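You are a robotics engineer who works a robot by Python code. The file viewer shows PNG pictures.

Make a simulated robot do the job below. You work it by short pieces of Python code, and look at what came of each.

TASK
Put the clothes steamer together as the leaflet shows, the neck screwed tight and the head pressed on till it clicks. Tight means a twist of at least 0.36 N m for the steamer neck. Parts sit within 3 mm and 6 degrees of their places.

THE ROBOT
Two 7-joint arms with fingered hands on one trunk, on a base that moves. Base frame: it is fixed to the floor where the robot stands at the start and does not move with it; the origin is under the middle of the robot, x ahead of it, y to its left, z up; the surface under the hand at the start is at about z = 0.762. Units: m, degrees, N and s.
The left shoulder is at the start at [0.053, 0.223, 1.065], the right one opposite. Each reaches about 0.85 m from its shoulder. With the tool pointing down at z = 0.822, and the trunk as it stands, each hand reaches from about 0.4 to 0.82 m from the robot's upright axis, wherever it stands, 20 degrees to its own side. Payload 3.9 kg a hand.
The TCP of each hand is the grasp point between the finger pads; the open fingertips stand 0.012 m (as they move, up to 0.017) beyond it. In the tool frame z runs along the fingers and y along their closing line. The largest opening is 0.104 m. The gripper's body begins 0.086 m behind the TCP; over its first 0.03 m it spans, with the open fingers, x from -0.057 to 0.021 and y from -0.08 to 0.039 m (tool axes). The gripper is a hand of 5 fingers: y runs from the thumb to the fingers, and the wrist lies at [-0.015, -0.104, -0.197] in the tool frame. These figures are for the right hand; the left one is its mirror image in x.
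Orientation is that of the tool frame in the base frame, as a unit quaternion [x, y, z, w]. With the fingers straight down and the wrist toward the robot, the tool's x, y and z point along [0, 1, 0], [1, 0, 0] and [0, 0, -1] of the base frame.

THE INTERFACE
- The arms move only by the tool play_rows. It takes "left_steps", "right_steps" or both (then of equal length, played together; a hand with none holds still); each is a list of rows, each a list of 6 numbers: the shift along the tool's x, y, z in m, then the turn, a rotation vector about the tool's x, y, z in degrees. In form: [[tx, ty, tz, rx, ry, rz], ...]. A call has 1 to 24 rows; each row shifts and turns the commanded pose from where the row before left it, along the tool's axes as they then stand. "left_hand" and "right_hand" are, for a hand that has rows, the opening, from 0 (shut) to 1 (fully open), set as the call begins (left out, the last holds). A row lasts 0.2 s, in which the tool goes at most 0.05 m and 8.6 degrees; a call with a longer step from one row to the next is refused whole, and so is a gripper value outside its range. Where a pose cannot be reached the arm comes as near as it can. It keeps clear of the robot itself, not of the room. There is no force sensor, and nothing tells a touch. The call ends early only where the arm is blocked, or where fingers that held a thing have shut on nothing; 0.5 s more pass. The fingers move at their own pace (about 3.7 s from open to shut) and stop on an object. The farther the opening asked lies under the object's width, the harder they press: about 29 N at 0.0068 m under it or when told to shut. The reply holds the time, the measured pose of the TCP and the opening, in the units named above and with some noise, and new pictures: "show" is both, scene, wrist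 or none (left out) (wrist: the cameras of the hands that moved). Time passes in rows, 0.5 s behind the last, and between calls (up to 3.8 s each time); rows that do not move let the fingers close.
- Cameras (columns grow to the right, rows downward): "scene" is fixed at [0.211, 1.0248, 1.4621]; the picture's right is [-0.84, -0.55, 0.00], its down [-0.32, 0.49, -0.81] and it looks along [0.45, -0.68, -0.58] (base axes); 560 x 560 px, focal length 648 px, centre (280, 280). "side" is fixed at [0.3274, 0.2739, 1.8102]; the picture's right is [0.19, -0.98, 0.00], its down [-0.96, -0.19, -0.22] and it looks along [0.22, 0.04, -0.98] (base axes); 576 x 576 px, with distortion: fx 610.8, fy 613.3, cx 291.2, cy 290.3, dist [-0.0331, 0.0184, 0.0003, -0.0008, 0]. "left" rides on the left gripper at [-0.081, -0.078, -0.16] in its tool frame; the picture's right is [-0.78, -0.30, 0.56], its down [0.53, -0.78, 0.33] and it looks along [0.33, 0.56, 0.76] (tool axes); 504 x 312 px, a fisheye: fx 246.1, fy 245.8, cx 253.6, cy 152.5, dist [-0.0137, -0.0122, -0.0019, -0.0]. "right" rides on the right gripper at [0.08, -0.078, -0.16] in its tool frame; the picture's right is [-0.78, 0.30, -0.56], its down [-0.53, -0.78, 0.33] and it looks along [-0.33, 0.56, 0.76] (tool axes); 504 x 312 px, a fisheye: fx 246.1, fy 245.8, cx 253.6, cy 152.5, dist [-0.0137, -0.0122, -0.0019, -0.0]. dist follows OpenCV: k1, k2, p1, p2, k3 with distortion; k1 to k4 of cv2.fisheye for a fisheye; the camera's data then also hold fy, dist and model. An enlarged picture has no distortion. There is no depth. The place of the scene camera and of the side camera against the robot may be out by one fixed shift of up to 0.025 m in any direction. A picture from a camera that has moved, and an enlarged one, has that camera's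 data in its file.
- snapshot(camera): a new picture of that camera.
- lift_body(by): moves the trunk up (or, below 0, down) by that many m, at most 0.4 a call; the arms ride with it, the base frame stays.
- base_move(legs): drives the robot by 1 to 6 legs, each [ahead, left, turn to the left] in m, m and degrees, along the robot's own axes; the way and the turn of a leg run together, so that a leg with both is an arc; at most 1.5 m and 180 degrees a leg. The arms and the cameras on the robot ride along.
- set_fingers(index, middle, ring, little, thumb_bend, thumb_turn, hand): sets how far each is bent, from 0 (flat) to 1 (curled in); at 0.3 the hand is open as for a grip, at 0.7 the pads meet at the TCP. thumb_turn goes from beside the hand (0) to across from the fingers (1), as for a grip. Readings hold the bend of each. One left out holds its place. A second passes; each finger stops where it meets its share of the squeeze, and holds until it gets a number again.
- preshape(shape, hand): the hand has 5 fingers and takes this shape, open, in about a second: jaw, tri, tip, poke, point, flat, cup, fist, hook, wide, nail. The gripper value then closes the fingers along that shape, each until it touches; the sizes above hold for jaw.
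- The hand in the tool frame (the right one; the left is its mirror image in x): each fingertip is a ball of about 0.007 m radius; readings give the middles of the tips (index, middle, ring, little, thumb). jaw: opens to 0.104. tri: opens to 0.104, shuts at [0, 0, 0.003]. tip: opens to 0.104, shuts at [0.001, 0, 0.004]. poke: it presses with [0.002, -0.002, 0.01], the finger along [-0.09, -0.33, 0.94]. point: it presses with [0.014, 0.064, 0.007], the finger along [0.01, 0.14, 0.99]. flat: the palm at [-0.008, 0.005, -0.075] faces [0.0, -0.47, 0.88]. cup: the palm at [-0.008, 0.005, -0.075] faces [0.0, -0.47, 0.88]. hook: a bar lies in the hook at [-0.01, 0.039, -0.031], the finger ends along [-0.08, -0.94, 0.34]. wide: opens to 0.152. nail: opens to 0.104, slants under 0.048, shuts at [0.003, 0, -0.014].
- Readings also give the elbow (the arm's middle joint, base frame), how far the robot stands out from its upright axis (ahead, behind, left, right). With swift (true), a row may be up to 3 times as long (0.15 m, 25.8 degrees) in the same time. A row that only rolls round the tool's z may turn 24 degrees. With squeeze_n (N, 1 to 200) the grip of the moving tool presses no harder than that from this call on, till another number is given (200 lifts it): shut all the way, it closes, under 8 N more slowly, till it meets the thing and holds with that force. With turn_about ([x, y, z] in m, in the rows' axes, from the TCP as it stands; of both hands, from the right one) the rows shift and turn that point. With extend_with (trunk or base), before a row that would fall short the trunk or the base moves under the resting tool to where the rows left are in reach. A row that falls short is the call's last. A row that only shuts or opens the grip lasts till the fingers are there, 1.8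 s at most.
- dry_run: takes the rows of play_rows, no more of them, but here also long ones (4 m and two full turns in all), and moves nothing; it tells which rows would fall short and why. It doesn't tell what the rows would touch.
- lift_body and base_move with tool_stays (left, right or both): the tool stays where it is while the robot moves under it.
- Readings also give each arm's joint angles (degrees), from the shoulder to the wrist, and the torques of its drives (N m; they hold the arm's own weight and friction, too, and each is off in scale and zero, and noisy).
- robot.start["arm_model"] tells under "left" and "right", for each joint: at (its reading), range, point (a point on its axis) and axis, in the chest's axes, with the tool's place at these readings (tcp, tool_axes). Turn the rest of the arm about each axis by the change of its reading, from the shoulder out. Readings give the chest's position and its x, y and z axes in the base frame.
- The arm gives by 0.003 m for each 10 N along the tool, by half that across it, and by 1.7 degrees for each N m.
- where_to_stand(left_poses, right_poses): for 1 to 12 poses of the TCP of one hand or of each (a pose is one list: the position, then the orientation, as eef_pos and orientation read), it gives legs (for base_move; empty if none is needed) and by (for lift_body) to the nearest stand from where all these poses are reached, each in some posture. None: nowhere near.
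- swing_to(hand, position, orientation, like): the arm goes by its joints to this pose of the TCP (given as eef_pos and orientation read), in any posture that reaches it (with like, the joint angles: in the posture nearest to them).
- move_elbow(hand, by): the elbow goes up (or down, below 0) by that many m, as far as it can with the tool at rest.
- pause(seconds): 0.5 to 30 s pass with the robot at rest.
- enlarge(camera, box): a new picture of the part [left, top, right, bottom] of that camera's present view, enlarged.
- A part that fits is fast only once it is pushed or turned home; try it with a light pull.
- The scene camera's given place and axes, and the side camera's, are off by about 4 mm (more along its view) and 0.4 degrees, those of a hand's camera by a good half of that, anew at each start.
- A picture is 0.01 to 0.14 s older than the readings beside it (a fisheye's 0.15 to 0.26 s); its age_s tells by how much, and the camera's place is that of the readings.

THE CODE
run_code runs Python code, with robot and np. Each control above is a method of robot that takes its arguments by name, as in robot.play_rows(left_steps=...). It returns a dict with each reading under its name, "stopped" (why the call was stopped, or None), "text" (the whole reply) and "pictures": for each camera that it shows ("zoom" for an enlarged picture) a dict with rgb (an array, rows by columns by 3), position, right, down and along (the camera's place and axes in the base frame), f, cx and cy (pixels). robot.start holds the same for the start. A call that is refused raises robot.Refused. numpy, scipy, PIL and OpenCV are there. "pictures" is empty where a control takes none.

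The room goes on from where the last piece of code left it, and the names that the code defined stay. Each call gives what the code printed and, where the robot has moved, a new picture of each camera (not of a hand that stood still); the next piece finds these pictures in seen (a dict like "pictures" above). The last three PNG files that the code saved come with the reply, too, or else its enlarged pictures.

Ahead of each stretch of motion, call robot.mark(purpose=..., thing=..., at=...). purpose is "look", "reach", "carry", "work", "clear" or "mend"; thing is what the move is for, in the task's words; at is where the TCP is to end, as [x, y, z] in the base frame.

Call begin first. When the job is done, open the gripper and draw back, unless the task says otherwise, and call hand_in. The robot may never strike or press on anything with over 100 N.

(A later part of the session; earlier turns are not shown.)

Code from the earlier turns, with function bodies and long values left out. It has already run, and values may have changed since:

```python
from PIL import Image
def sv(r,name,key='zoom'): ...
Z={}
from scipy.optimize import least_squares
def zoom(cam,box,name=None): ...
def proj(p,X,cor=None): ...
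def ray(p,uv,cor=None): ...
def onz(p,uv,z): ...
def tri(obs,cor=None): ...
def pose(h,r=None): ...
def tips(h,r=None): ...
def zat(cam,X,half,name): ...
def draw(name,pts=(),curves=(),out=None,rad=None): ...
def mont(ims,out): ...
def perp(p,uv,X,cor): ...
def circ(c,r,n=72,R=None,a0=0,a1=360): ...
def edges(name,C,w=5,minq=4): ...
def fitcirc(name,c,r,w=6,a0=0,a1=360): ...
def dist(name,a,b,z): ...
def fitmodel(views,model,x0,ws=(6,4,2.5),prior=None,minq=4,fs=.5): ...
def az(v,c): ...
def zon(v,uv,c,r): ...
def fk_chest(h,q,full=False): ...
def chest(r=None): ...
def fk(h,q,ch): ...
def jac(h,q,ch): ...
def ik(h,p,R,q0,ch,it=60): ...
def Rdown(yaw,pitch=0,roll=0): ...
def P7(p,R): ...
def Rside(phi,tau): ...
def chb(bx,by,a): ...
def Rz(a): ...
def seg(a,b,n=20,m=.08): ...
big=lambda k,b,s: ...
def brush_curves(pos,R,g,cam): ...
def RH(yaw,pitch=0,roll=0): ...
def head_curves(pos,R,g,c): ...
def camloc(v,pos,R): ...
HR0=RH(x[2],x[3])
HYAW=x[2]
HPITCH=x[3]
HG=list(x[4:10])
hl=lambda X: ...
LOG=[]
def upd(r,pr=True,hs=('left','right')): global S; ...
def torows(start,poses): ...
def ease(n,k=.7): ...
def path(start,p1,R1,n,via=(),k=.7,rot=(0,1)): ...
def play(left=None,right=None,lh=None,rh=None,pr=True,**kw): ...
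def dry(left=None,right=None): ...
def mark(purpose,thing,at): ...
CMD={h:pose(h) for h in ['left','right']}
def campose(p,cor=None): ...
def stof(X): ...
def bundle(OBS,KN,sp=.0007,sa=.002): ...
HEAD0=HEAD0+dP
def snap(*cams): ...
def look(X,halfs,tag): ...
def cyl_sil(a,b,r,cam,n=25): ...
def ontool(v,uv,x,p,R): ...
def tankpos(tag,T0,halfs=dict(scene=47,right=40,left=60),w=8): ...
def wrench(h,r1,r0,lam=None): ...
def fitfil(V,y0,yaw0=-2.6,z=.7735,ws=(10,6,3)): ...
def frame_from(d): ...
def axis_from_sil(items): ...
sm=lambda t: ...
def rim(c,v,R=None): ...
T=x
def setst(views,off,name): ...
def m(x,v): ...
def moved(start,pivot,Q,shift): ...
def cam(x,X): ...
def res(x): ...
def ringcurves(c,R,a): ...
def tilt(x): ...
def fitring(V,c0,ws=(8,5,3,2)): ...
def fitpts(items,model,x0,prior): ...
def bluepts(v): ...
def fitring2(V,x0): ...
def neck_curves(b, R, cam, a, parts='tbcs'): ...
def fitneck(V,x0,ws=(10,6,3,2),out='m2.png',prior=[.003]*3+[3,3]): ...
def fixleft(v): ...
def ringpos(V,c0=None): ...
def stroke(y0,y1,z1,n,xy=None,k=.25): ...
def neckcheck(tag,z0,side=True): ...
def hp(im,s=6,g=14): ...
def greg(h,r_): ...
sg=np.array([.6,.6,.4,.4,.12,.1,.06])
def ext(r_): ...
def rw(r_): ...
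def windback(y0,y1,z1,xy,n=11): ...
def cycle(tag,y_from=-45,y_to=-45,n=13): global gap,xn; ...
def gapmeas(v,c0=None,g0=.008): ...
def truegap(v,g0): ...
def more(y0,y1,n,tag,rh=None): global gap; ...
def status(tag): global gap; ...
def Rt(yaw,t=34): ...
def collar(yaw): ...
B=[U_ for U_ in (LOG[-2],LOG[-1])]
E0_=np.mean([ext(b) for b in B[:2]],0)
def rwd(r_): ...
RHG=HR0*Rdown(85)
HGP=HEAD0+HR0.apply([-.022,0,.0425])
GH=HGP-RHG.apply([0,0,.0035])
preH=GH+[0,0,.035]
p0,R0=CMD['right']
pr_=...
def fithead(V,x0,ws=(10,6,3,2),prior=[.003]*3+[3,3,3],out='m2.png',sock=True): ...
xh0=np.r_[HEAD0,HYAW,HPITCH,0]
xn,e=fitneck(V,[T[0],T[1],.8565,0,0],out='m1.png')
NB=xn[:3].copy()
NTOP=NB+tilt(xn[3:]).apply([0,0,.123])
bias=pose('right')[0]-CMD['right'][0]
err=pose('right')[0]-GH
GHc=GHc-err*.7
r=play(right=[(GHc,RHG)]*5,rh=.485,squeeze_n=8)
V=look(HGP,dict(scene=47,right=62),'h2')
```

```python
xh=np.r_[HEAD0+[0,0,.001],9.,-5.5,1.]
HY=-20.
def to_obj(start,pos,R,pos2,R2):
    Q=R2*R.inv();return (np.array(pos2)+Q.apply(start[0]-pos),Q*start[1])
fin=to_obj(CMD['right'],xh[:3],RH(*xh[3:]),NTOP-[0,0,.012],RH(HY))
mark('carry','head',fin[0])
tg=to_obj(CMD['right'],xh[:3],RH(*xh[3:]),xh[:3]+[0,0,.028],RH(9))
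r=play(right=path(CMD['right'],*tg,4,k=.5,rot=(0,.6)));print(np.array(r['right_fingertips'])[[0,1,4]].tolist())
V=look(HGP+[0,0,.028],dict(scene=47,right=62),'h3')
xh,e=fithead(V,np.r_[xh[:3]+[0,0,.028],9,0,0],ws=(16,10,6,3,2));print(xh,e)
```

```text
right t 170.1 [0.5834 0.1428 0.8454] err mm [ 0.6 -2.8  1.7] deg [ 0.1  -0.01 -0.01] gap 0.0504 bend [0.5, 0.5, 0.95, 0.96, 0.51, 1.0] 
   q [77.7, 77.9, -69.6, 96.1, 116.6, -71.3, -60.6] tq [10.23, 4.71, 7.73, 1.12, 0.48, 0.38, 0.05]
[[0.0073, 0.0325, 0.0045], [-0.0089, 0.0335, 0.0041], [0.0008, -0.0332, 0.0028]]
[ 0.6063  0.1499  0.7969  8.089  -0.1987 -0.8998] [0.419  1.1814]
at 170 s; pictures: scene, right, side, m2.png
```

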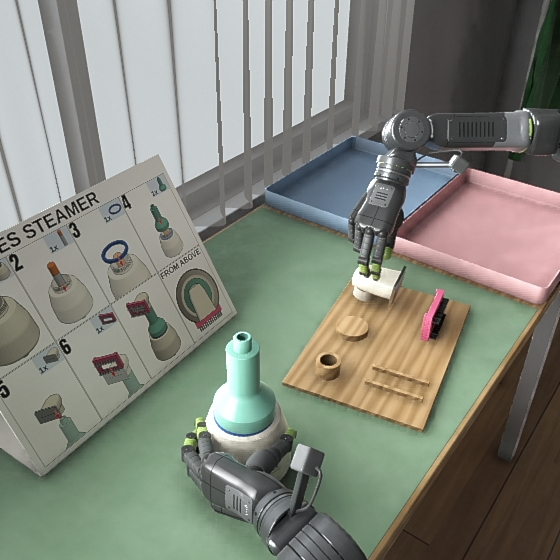

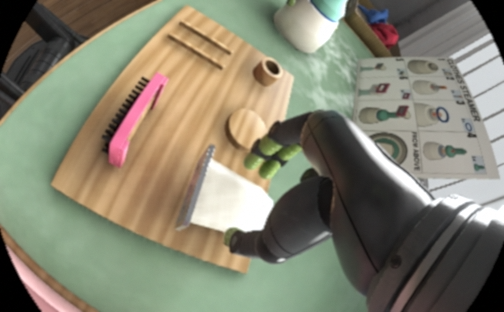

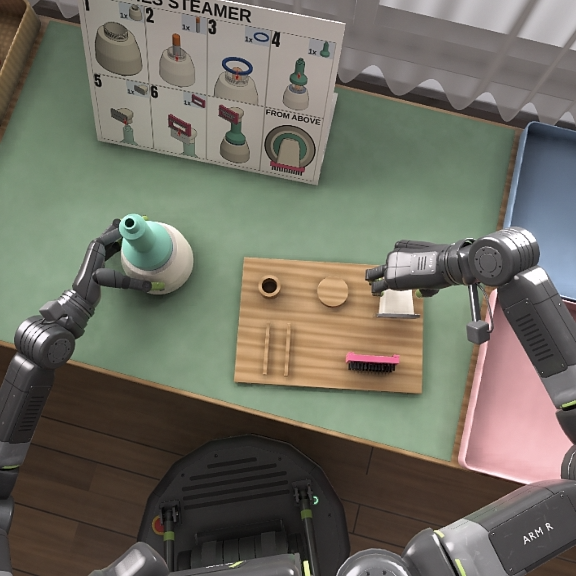

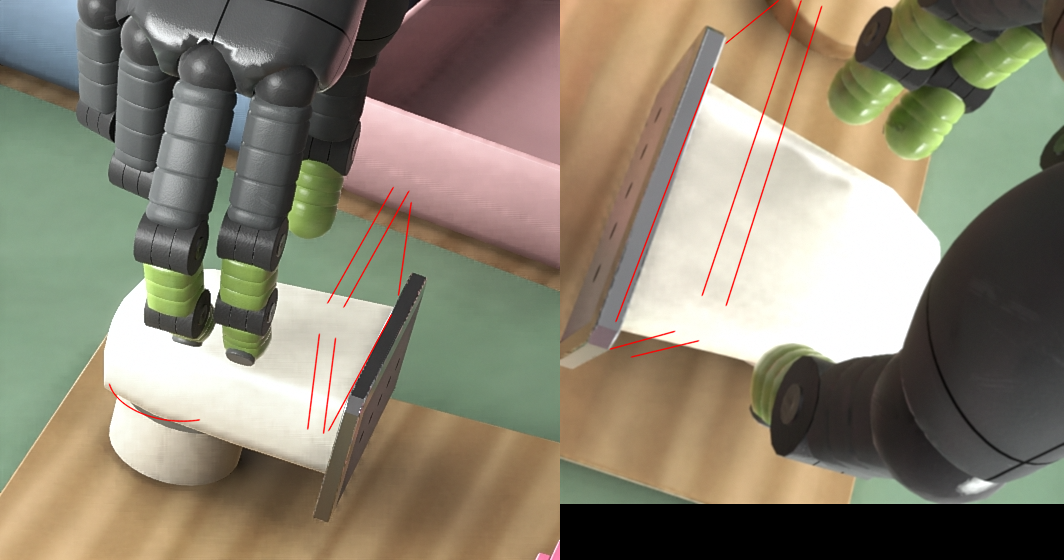

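```python
look(HGP,dict(side=48),'h3')
xh,e=fithead(['c_h3','r_h3','s_h3'],xh0);print(xh,e)
SIL=[('s_head',(168,397),(188,222),xh0),('s_head',(378,410),(365,222),xh0),('c_h1',(228,195),(398,228),xh0),('c_h1',(210,356),(328,392),xh0),
('l_head',(187,219),(300,234),xh0),('l_head',(125,339),(177,363),xh0),('r_h1',(242,45),(408,162),xh0),('r_h1',(140,309),(312,362),xh0),('r_a',(293,271),(326,218),xh0),('r_a',(390,316),(411,247),xh0)]
for xl in (-.04,-.02,0):
    H=[]
    for v,a,b,x_ in SIL:
        t,d1=ray(Z[v],a);_,d2=ray(Z[v],b);R=RH(*x_[3:]);n=R.inv().apply(np.cross(d1,d2));t=R.inv().apply(t-x_[:3])
        h=n@t-n[0]*xl-n[2]*.042;k=np.hypot(n[1],n[2])*np.sign(h);H.append((n[1]/k,n[2]/k,h/k))
    H=np.array(H)
    f=lambda p:((abs(H[:,0])*p[0])**p[3]+(abs(H[:,1])*p[1])**p[3])**(1/p[3])+H[:,1]*p[2]+H[:,0]*p[4]-H[:,2]
    s=least_squares(f,[.028,.016,0,1.4,0],x_scale=[.001,.001,.001,.1,.001]);print(xl,s.x,'exponent',s.x[3]/(s.x[3]-1),(s.fun*1000).round(1))
print(np.degrees(np.arctan2(H[:,1],H[:,0])).round())
zoom('right',[95,60,185,175],'r_br2');
```

```text
[ 0.606   0.1466  0.7719  9.2445 -7.03    0.1223] [0.2709 0.7525]
-0.04 [0.0256 0.0075 0.0014 0.7786 0.0014] exponent -3.516123282298995 [ 0.7 -0.9  0.5 -1.2  0.7  0.9 -0.9  1.9  0.1 -1.9]
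-0.02 [ 0.0242  0.0087 -0.0007  0.8255  0.0014] exponent -4.7309168004053745 [ 0.9 -1.   0.5 -1.2  0.8  0.8 -0.9  2.   0.  -1.9]
0 [ 0.0228  0.0097 -0.0028  0.8738  0.0014] exponent -6.925226209843148 [ 1.1 -1.2  0.5 -1.2  0.9  0.7 -1.   2.1 -0.1 -1.9]
[  -7.  169.  124.  -53.  136.  -34.   31. -168.    1.  170.]
at 170 s; pictures: m2.png
```

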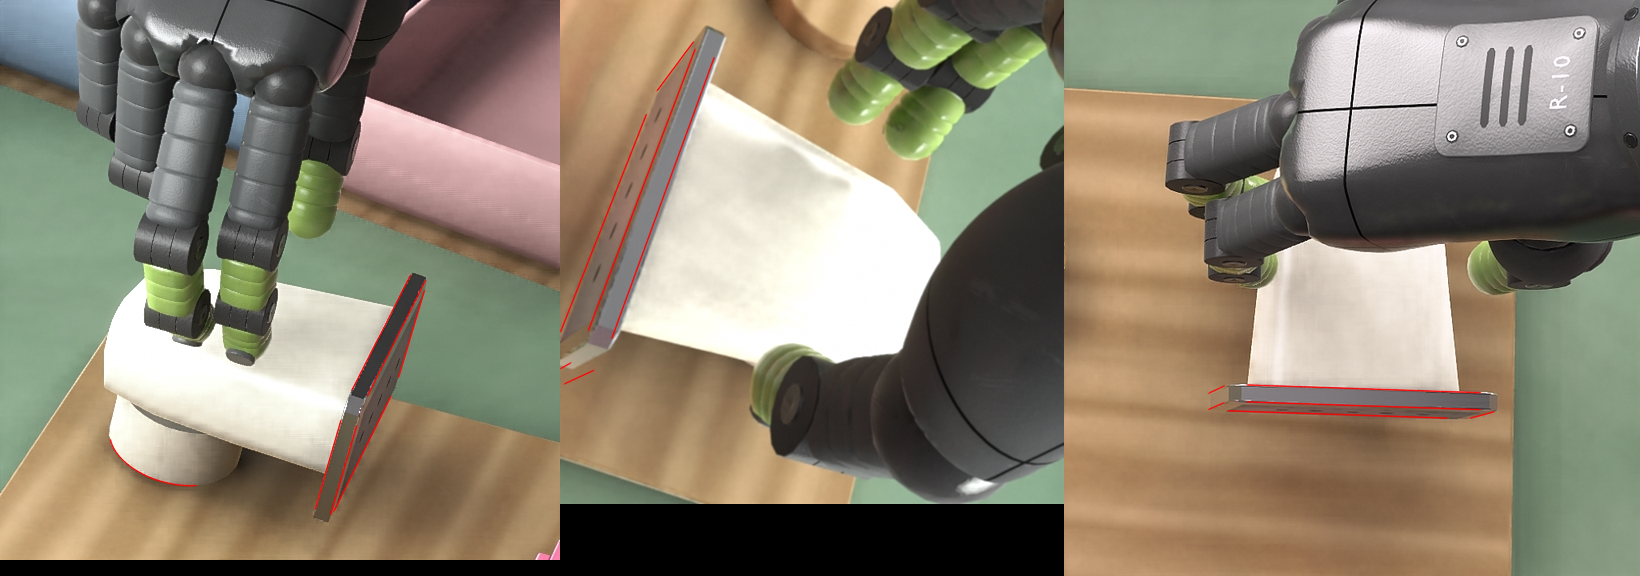

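```python
for xl in (-.045,-.02,0):
    H=[]
    for v,a,b,x_ in SIL:
        t,d1=ray(Z[v],a);_,d2=ray(Z[v],b);R=RH(*x_[3:]);n=R.inv().apply(np.cross(d1,d2));t=R.inv().apply(t-x_[:3])
        h=n@t-n[0]*xl-n[2]*.042;k=np.hypot(n[1],n[2])*np.sign(h);H.append((n[1]/k,n[2]/k,h/k))
    H=np.array(H);print((H[:,2]*1000).round(1))
    for ex in (3,4,6):
        q_=ex/(ex-1)
        f=lambda p:((abs(H[:,0])*p[0])**q_+(abs(H[:,1]*p[1]))**q_)**(1/q_)+H[:,1]*p[2]+H[:,0]*p[3]-H[:,2]
        s=least_squares(lambda p:f(p)*1000,[.028,.016,0,0],x_scale=.001);print(xl,ex,s.x,s.fun.round(1))
mont([big('c_h3',(90,255,440,535),2),big('l_neck',(270,60,450,290),3)],'m1.png')
```

```text
[28.7 28.9 25.1 26.4 27.6 28.7 32.9 25.6 27.8 29.8]
-0.045 3 [0.0283 0.0203 0.0017 0.0012] [ 0.9 -1.   1.6 -0.6  0.3 -0.3 -2.3  1.8  1.7 -1.9]
-0.045 4 [0.028  0.018  0.0017 0.0012] [ 0.8 -1.   1.4 -0.7  0.4 -0.  -2.1  1.8  1.4 -1.9]
-0.045 6 [0.0277 0.0159 0.0017 0.0012] [ 0.7 -0.9  1.2 -0.8  0.5  0.2 -1.8  1.8  1.2 -1.9]
[26.8 26.5 21.9 27.3 24.2 28.5 29.8 23.8 26.  27.2]
-0.02 3 [ 0.0262  0.0199 -0.0009  0.0012] [ 1.1 -1.2  1.5 -0.7  0.5 -0.2 -2.2  1.9  1.4 -1.9]
-0.02 4 [ 0.0259  0.0178 -0.0009  0.0012] [ 1.  -1.2  1.3 -0.7  0.6  0.  -2.   1.9  1.2 -1.9]
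-0.02 6 [ 0.0256  0.0158 -0.0008  0.0013] [ 0.9 -1.2  1.1 -0.8  0.7  0.2 -1.7  1.9  0.9 -1.9]
[25.3 24.6 19.3 28.  21.4 28.3 27.3 22.5 24.6 25.1]
0 3 [ 0.0246  0.0196 -0.0029  0.0013] [ 1.2 -1.4  1.4 -0.7  0.6 -0.2 -2.1  2.   1.2 -1.9]
0 4 [ 0.0243  0.0176 -0.0029  0.0013] [ 1.1 -1.3  1.2 -0.8  0.7  0.  -1.9  2.   0.9 -1.9]
0 6 [ 0.0239  0.0156 -0.0029  0.0013] [ 1.1 -1.3  1.  -0.9  0.8  0.2 -1.7  2.   0.7 -1.9]
at 170 s; pictures: m1.png
```

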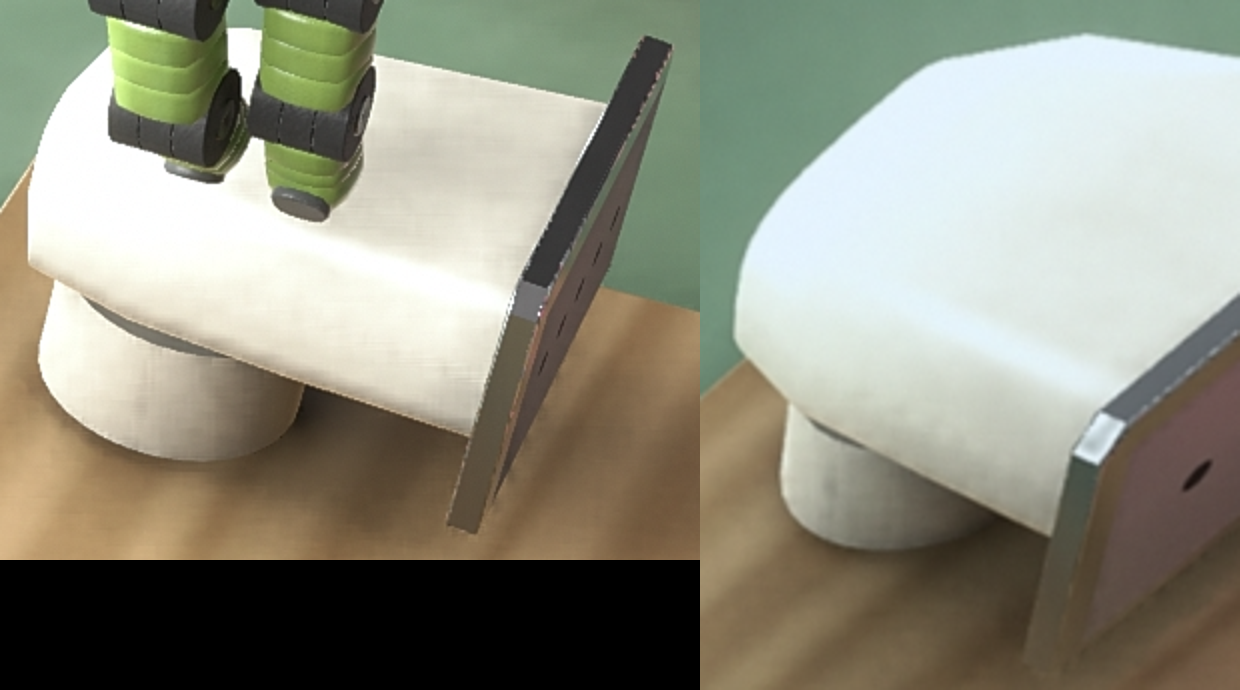

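```python
HR1=RH(*xh[3:]);RHG=HR1*Rdown(85);HGP=xh[:3]+HR1.apply([-.0225,0,.039]);GH=HGP-RHG.apply([0,0,.0035])
GHc=GH-np.array([.002,-.0016,.0022])
mark('mend','head',GH)
r=play(right=path(CMD['right'],GHc,RHG,8,k=1,rot=(0,.7)),rh=.66);print(HR1.inv().apply(tips('right')[[0,1,4]]-xh[:3]),pose('right')[0]-GH)
r=play(right=[CMD['right']]*5,rh=.43,squeeze_n=10);print(HR1.inv().apply(tips('right')[[0,1,4]]-xh[:3]),np.array(r['right_fingertips'])[[0,1,4]].tolist())
mark('carry','head',fin[0])
seq=[to_obj(CMD['right'],xh[:3],HR1,[xh[0],xh[1],z],RH(xh[3],p)) for z,p in ((.7725,-4),(.774,-1),(.779,0),(.788,0),(.796,0))]
r=play(right=seq);print(np.array(r['right_fingertips'])[[0,1,4]].tolist())
V=look(HGP+[0,0,.024],dict(scene=47,right=62,side=48),'h4')
xh2,e=fithead(V,np.r_[xh[:2],.796,xh[3],0,0],ws=(16,10,6,3,2));print(xh2,e)
```

```text
right t 172.0 [0.5788 0.142  0.8106] err mm [ 1.9 -1.7  1.5] deg [ 0.28 -0.03 -0.1 ] gap 0.0694 bend [0.43, 0.44, 0.95, 0.96, 0.44, 0.99] 
   q [71.5, 82.2, -70.9, 101.3, 117.0, -58.9, -68.7] tq [8.83, 5.43, 7.67, 0.48, 0.65, 0.49, -0.06]
[[-0.0277  0.0417  0.0377]
 [-0.01    0.0403  0.038 ]
 [-0.026  -0.042   0.0377]] [-0.0001 -0.0001 -0.0007]
right t 174.0 [0.579  0.1422 0.8103] err mm [ 2.1 -1.5  1.2] deg [0.38 0.09 0.02] gap 0.0475 bend [0.52, 0.52, 1.0, 1.0, 0.52, 1.0] 
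   q [71.5, 82.2, -70.9, 101.3, 117.0, -58.8, -68.7] tq [9.35, 6.29, 8.28, 0.97, 0.63, 0.33, 0.07]
[[-0.0291  0.032   0.0379]
 [-0.0119  0.0301  0.0377]
 [-0.0249 -0.0324  0.0385]] [[0.0094, 0.0311, 0.0038], [-0.0079, 0.0308, 0.004], [-0.0004, -0.0326, 0.0028]]
right t 175.4 [0.5824 0.1431 0.8383] err mm [ 0.8 -1.4  1.8] deg [-0.11 -0.12 -0.  ] gap 0.0475 bend [0.52, 0.52, 1.0, 1.0, 0.52, 1.0] 
   q [75.6, 77.9, -68.6, 95.6, 117.6, -70.7, -63.3] tq [10.29, 5.62, 7.85, 0.79, 0.73, 0.53, 0.01]
[[0.0092, 0.0304, 0.0034], [-0.008, 0.0294, 0.0036], [-0.0004, -0.0326, 0.0028]]
[ 0.606   0.1459  0.7971  8.8668 -0.5586  1.0462] [0.2571 0.7504]
at 175 s; pictures: scene, right, side, m2.png
```

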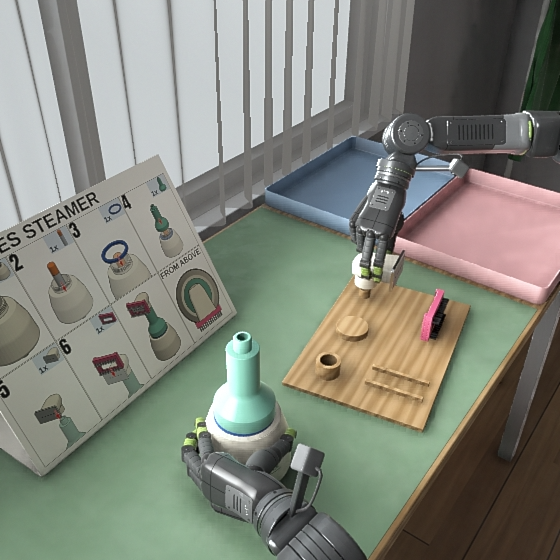

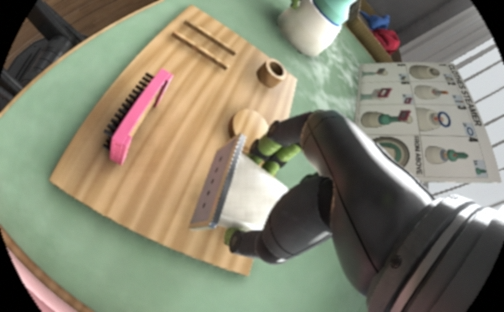

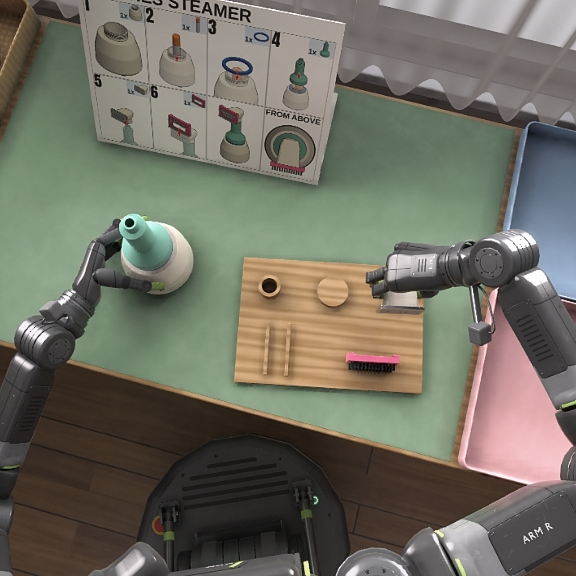

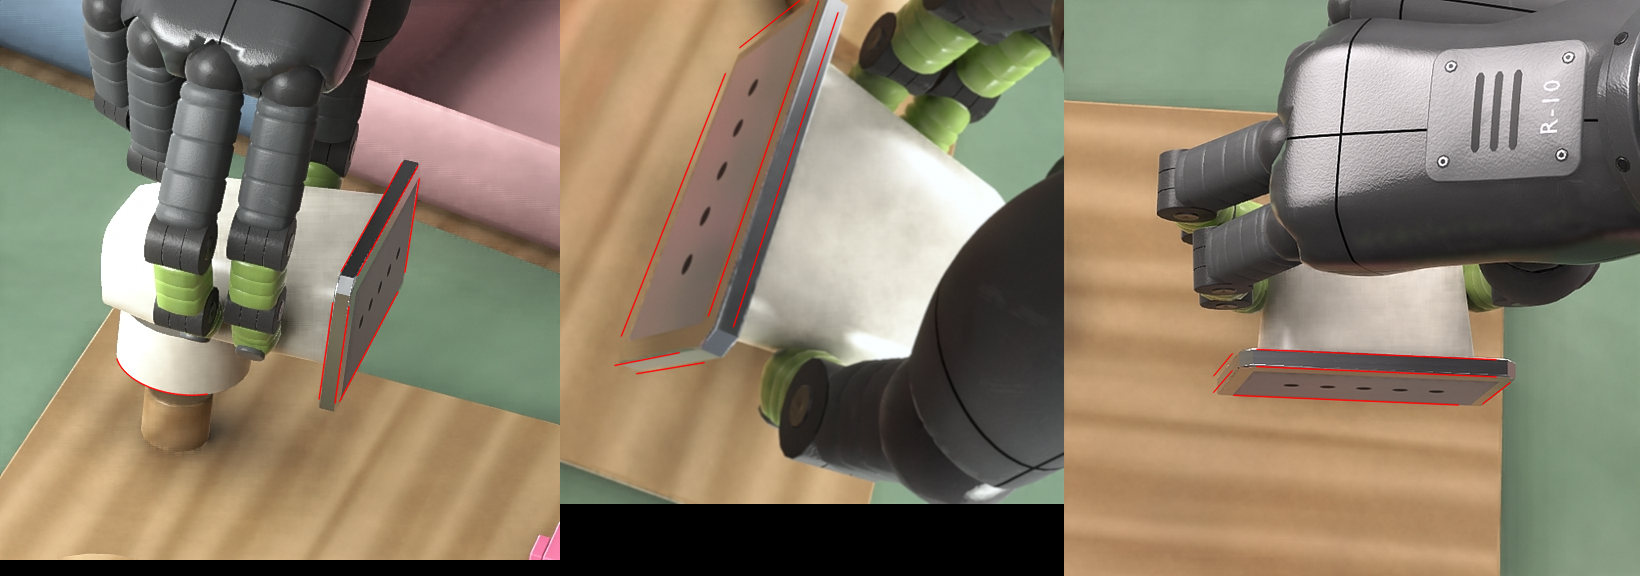

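```python
xh=xh2;R_=RH(*xh[3:]);pR,RR=pose('right');HinT=(RR.inv().apply(xh[:3]-pR),RR.inv()*R_)
tg=to_obj(CMD['right'],xh[:3],R_,NTOP+[0,0,.008],RH(HY));p0=CMD['right'][0]
pr_=path(CMD['right'],*tg,16,via=[p0+[0,.01,.12],[.57,.36,1.07],tg[0]+[0,-.02,.05],tg[0]+[0,0,.025]],k=.9)
print([p.round(3).tolist() for p,R in pr_],np.linalg.norm(np.array(torows(CMD['right'],pr_))[:,:3],axis=1).max())
r=play(right=pr_);print(np.array(r['right_fingertips'])[[0,1,4]].tolist());RFREE=r
def predhead():
    pR,RR=pose('right');return np.r_[pR+RR.apply(HinT[0]),(RR*HinT[1]).as_euler('ZYX',degrees=True)]
x0=predhead();print(x0)
V=look(x0[:3]+RH(HY).apply([-.025,0,.025]),dict(scene=50,right=68,side=48,left=60),'h5')
xh,e=fithead(V[:3],x0,ws=(16,10,6,3,2));print(xh,e,xh[:3]-NTOP)
Image.fromarray(Z['l_h5']['rgb']).save('m1.png')
```

```text
[[0.582, 0.146, 0.845], [0.581, 0.15, 0.863], [0.581, 0.162, 0.887], [0.58, 0.182, 0.914], [0.578, 0.21, 0.942], [0.576, 0.244, 0.968], [0.573, 0.284, 0.991], [0.57, 0.327, 1.012], [0.567, 0.371, 1.029], [0.563, 0.415, 1.042], [0.56, 0.458, 1.05], [0.557, 0.497, 1.055], [0.554, 0.53, 1.054], [0.552, 0.556, 1.048], [0.552, 0.569, 1.035], [0.552, 0.57, 1.027]] 0.04760132575722486
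right t 179.8 [0.5529 0.5674 1.0297] err mm [ 1.3 -2.8  2.8] deg [0.29 0.05 0.03] gap 0.0475 bend [0.52, 0.52, 1.0, 1.0, 0.52, 1.0] 
   q [109.7, 16.5, -76.8, 79.6, 86.3, -73.4, 20.2] tq [17.94, 1.32, 7.35, -0.39, -0.36, 0.99, -0.05]
[[0.0092, 0.0304, 0.0034], [-0.008, 0.0294, 0.0036], [-0.0004, -0.0326, 0.0028]]
[  0.5742   0.5583   0.9882 -19.9728   0.2449   0.385 ]
[  0.5741   0.5586   0.9881 -19.621    0.6196   0.7678] [0.2574 0.8441] [ 0.0012 -0.0006  0.0087]
at 180 s; pictures: scene, right, side, m2.png, m1.png
```

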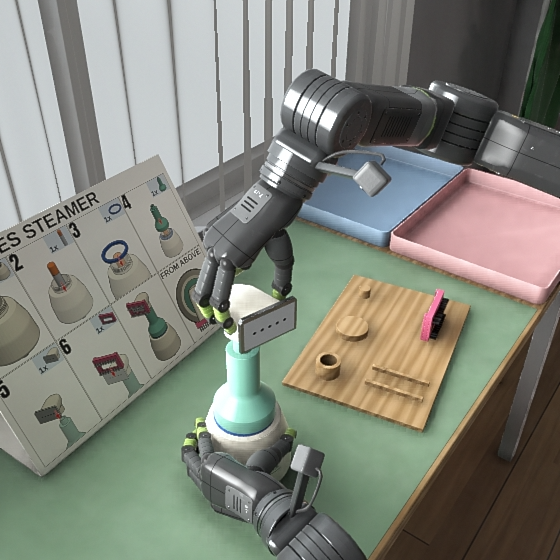

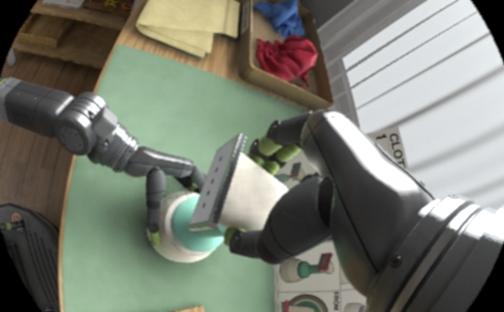

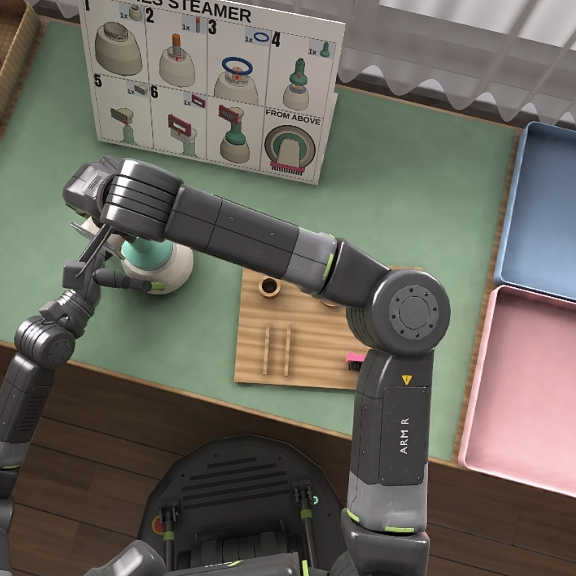

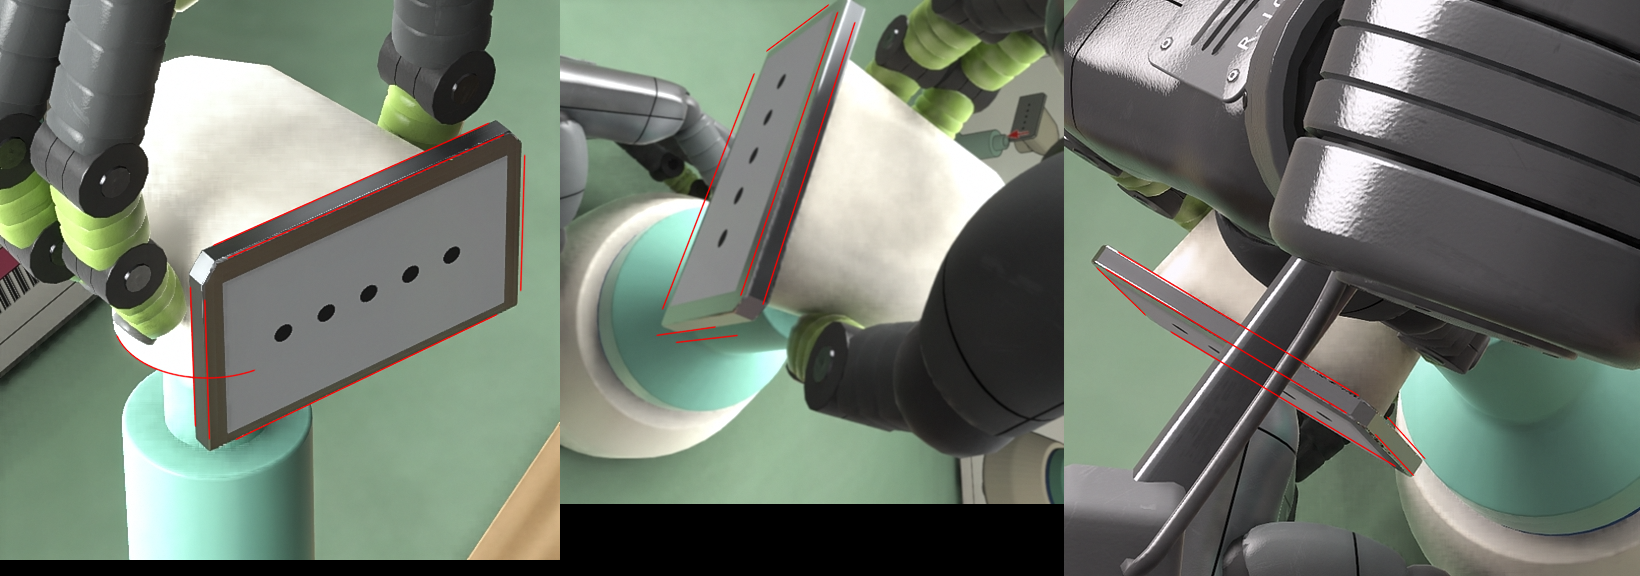

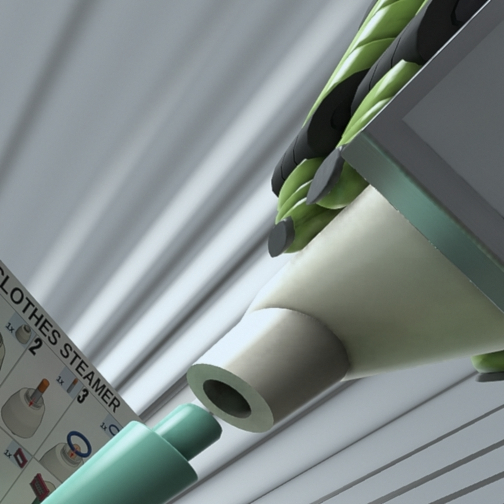

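```python
look(NTOP,dict(left=42),'h6')
v='l_h6';cam=campose(Z[v])[0];a=az(v,NTOP)
mN=lambda x,v:cyl_sil(x-[0,0,.015],x-[0,0,.003],.011,cam,12)+cyl_sil(x-[0,0,.04],x-[0,0,.019],.02,cam,16)+[circ(x-[0,0,.0172],.0197,30,None,a-80,a+80)]
xl,e=fitmodel([v],mN,NTOP,ws=(14,8,4,2),prior=[.002]*3);print('spigot by left',xl-NTOP,e)
setst([v],NTOP-xl,'LH6');cam=campose(Z[v])[0]
VV=['c_h5','s_h5','l_h6'];CL={v:camloc(v,xh[:3],RH(*xh[3:])) for v in VV}
def m(x,v):
    R=RH(*x[3:6]);g=list(x[6:11])+[.02]
    if v[0]=='l':return [circ(x[:3],x[11],50,R),circ(x[:3],x[12],50,R)]
    L=head_curves(x[:3],R,g,CL[v])
    if v[0]=='c':L.append(circ(x[:3],x[11],20,R,65,135))
    return L
x,e=fitmodel(VV,m,np.r_[xh,HG[0],HG[1],.037,HG[3],.0195,.02,.0115],ws=(10,6,4,2),prior=[.002]*3+[2]*3+[.0005,.001,.001,.001,.001,.0002,.001]);print(x,e,x[:3]-NTOP)
mont([draw(v,curves=m(x,v)+(mN(NTOP,v) if v[0]=='l' else [])) for v in VV],'m1.png')
```

```text
spigot by left [-0.0091  0.0071 -0.0035] [0.2429 0.5376]
[  0.5753   0.559    0.9874 -19.5381   0.6573   0.6457   0.0565   0.0049   0.0369   0.0652   0.0219   0.0188   0.0106] [0.2843 0.5433] [ 0.0023 -0.0001  0.008 ]
at 180 s; pictures: m1.png
```

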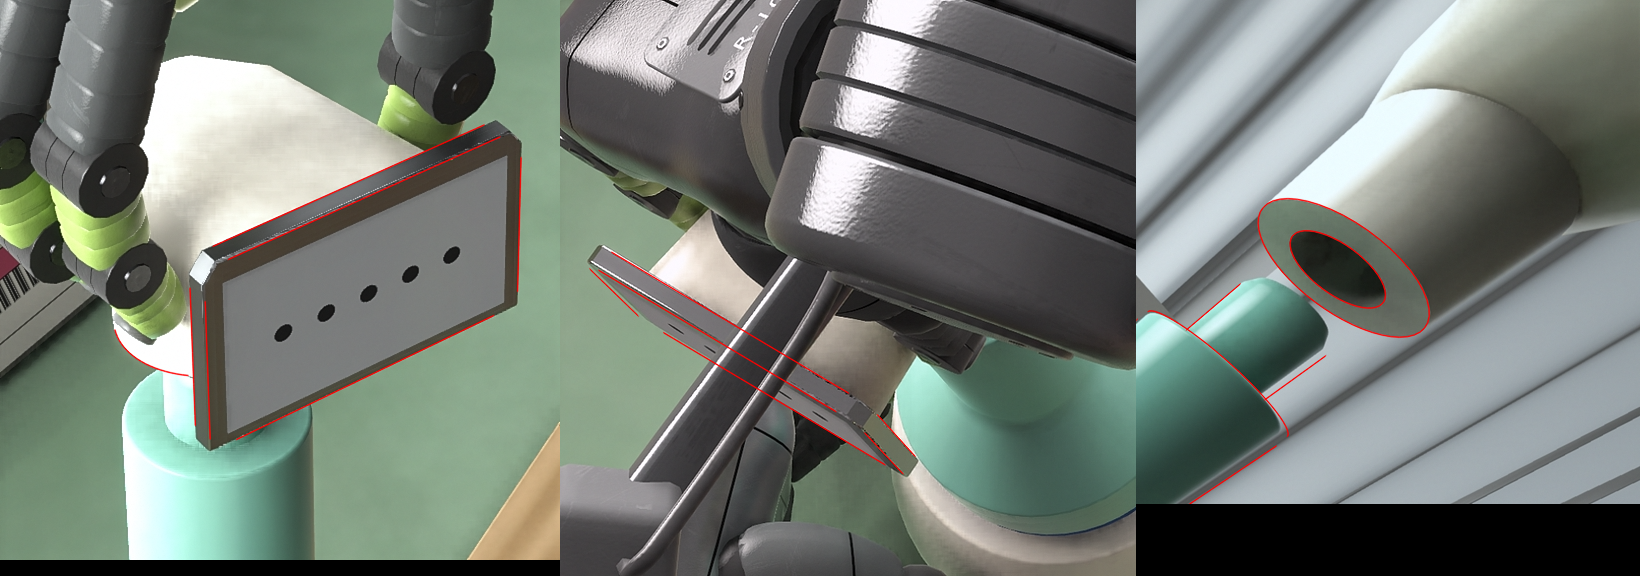

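```python
v='l_h6';Z[v].pop('st');cam=campose(Z[v])[0];a=az(v,NTOP);lat=Rz(a+90).apply([1,0,0])
def mN2(x,v):
    c=NTOP+x[0]*lat+[0,0,x[1]];cam=campose(Z[v])[0]
    return cyl_sil(c-[0,0,.015],c-[0,0,.003],x[2],cam,12)+cyl_sil(c-[0,0,.04],c-[0,0,.019],x[3],cam,16)+[circ(c-[0,0,.0172],x[3]-.0003,30,None,a-80,a+80)]
xl,e=fitmodel([v],mN2,[-.001,-.001,.011,.0205],ws=(16,8,4,2),prior=[.002]*4);print(xl,e)
sc=.02/xl[3];ctr=NTOP+xl[0]*lat+[0,0,xl[1]];print('scale',sc)
v2='c_h5';a2=az(v2,NTOP);cam2=campose(Z[v2])[0]
print('radii by scene',fitmodel(['c_n25'],lambda x,v:cyl_sil(NTOP-[0,0,.015]+x[2]*lat,NTOP-[0,0,.003]+x[2]*lat,x[0],cam2,12)+cyl_sil(NTOP-[0,0,.06]+x[2]*lat,NTOP-[0,0,.019]+x[2]*lat,x[1],cam2,16),[.011,.02,0],ws=(4,2)))
setst([v],NTOP-ctr,'LH6')
x,e=fitmodel(VV,m,np.r_[xh,HG[0],HG[1],.037,HG[3],.0205,.02,.0115],ws=(10,6,4,2),prior=[.002]*3+[2]*3+[.0005,.001,.001,.001,.001,.0005,.001]);print(x,e,x[:3]-NTOP)
mont([draw(v,curves=m(x,v)+(mN2(np.r_[0,0,xl[2:]],v) if v[0]=='l' else [])) for v in VV],'m1.png')
```

```text
[-0.0017 -0.0016  0.0111  0.02  ] [0.0111 0.3582]
scale 1.0005276308669997
radii by scene (array([ 0.011 ,  0.02  , -0.0001]), array([0.2464, 0.2528]))
[  0.5739   0.559    0.9888 -19.8816   0.753    0.5938   0.0551   0.0049   0.0368   0.0635   0.0202   0.0201   0.0113] [0.2369 0.5023] [ 0.0009 -0.0002  0.0094]
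at 180 s; pictures: m1.png
```

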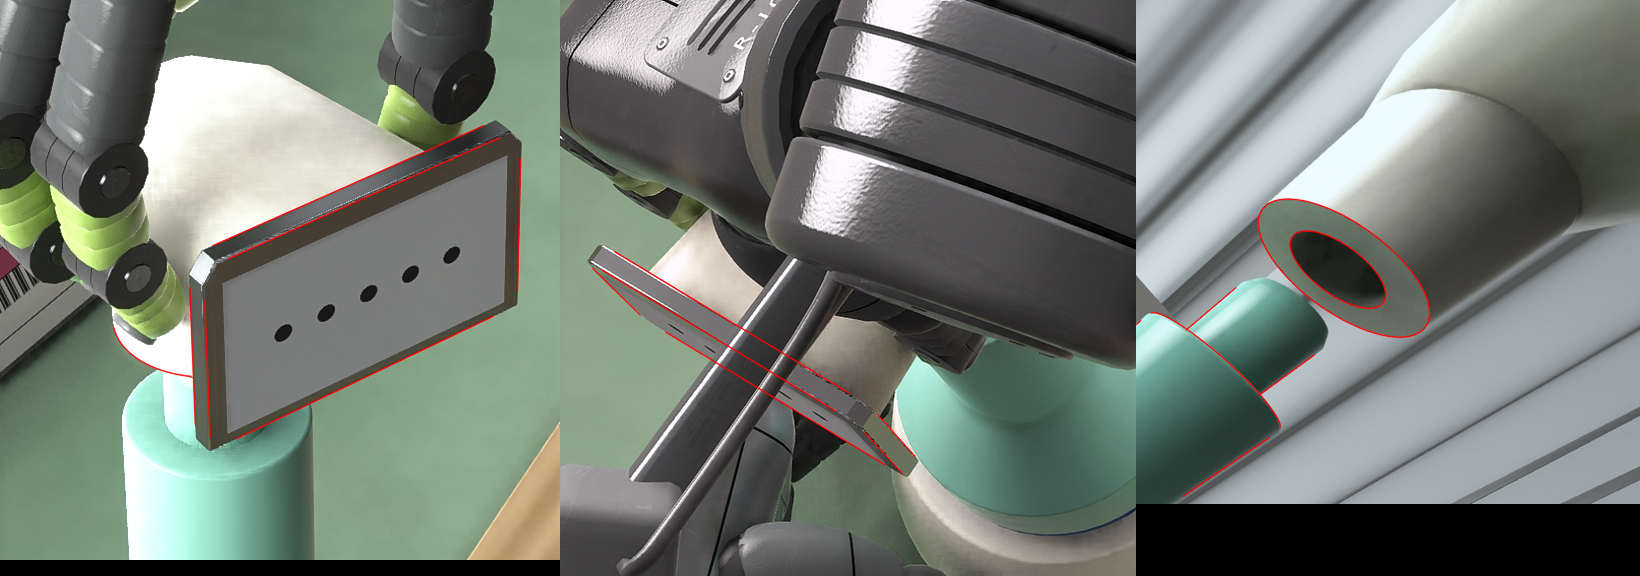

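```python
xh=x[:6];HG=list(x[6:11])+[.02]
a1=to_obj(CMD['right'],xh[:3],RH(*xh[3:]),NTOP+[0,0,.005],RH(HY))
a2=(a1[0]-[0,0,.017],a1[1])
r=play(right=path(CMD['right'],*a1,2,k=0)+path(a1,*a2,5,k=.3));print(rw(r),np.array(r['right_fingertips'])[[0,1,4]].tolist())
def headcheck(tag,x0,side=True):
    V=look(NTOP+RH(HY).apply([-.025,0,.015]),dict(scene=50,side=48) if side else dict(scene=50),tag)
    x,e=fithead(V,x0,ws=(16,10,6,3,2));print('head',x,e,'over seat mm',((x[:3]-NTOP+[0,0,.017])*1000).round(1))
    look(NTOP-[0,0,.012],dict(left=36),tag);Image.fromarray(Z['l_'+tag]['rgb']).save('m1.png');return x
xh=headcheck('h7',predhead())
```

```text
right t 181.5 [0.5503 0.5688 1.0111] err mm [-0.  -2.2  6. ] deg [ 0.35 -0.22  0.27] gap 0.0474 bend [0.52, 0.53, 1.0, 1.0, 0.52, 1.0] 
   q [108.3, 16.4, -78.0, 81.2, 84.3, -72.7, 21.4] tq [15.4, 1.99, 5.33, -0.63, -0.74, 0.12, -0.17]
[ 2.06 -1.48 -5.25  0.13 -0.07  0.01] [[0.0092, 0.0304, 0.0034], [-0.008, 0.0294, 0.0036], [-0.0004, -0.0326, 0.0028]]
head [  0.573    0.5589   0.9722 -19.9036  -2.6348  -0.0447] [0.247  0.4922] over seat mm [ 0.  -0.3  9.9]
at 182 s; pictures: scene, right, side, m2.png, m1.png
```

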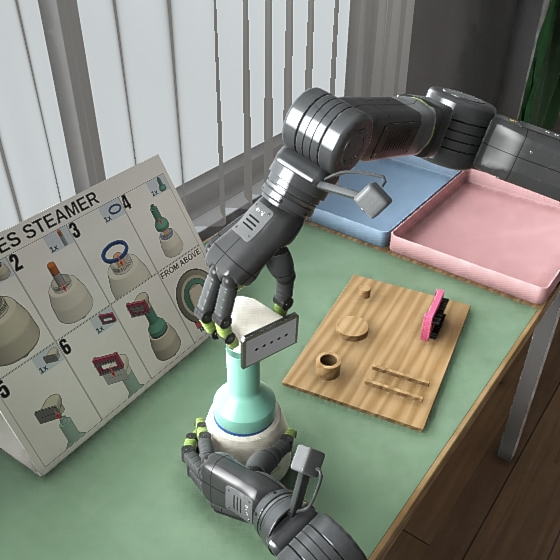

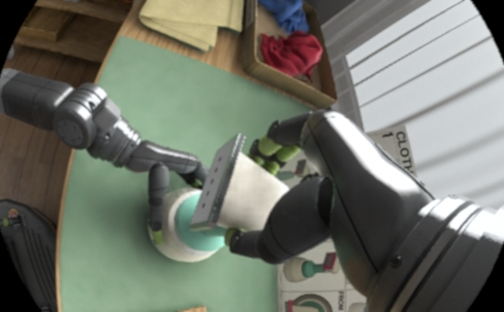

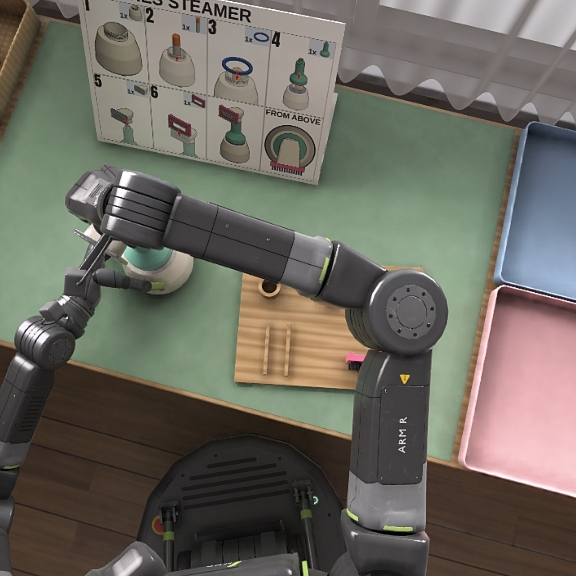

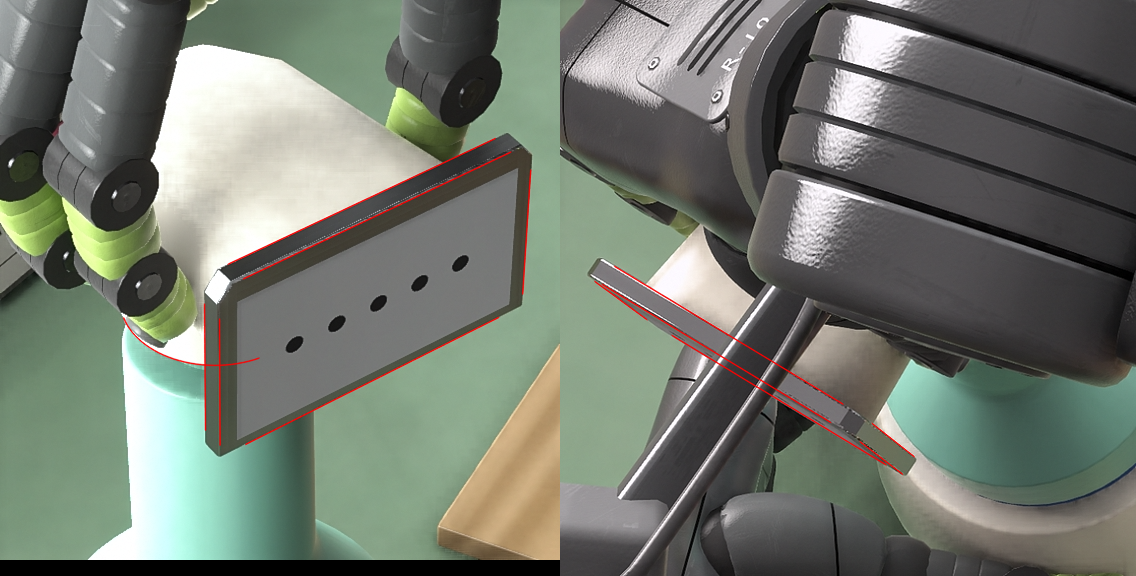

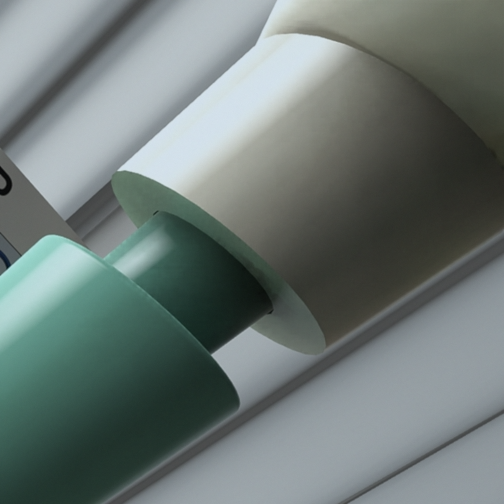

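```python
bk=RH(HY).apply([1,0,0]);p0,R0=CMD['right']
Q=RH(HY,1.0)*RH(HY).inv()
mark('work','head',p0-[0,0,.008])
r=play(right=[(p0+.0012*bk,Q*R0)]+[(p0+.0016*bk-[0,0,z],Q*R0) for z in (.002,.0045,.007)]);print(rw(r),np.array(r['right_fingertips'])[[0,1,4]].tolist())
xh=headcheck('h8',np.r_[xh[:2],xh[2]-.004,HY,-1.5,0])
```

```text
right t 182.7 [0.5529 0.5684 1.0047] err mm [ 1.1 -2.   6.6] deg [ 0.46 -0.2   0.25] gap 0.0468 bend [0.53, 0.53, 1.0, 1.0, 0.52, 1.0] 
   q [107.1, 16.9, -77.8, 81.3, 84.4, -71.9, 21.1] tq [15.15, 1.72, 5.12, -1.0, -0.79, -0.22, -0.2]
[ 2.35 -1.99 -5.59 -0.05 -0.03 -0.02] [[0.0092, 0.0304, 0.0034], [-0.0074, 0.0293, 0.0023], [0.0002, -0.0326, 0.0029]]
head [  0.5729   0.559    0.9679 -20.0588  -2.0716   0.2554] [0.2474 0.5861] over seat mm [-0.1 -0.1  5.6]
at 183 s; pictures: scene, right, side, m2.png, m1.png
```

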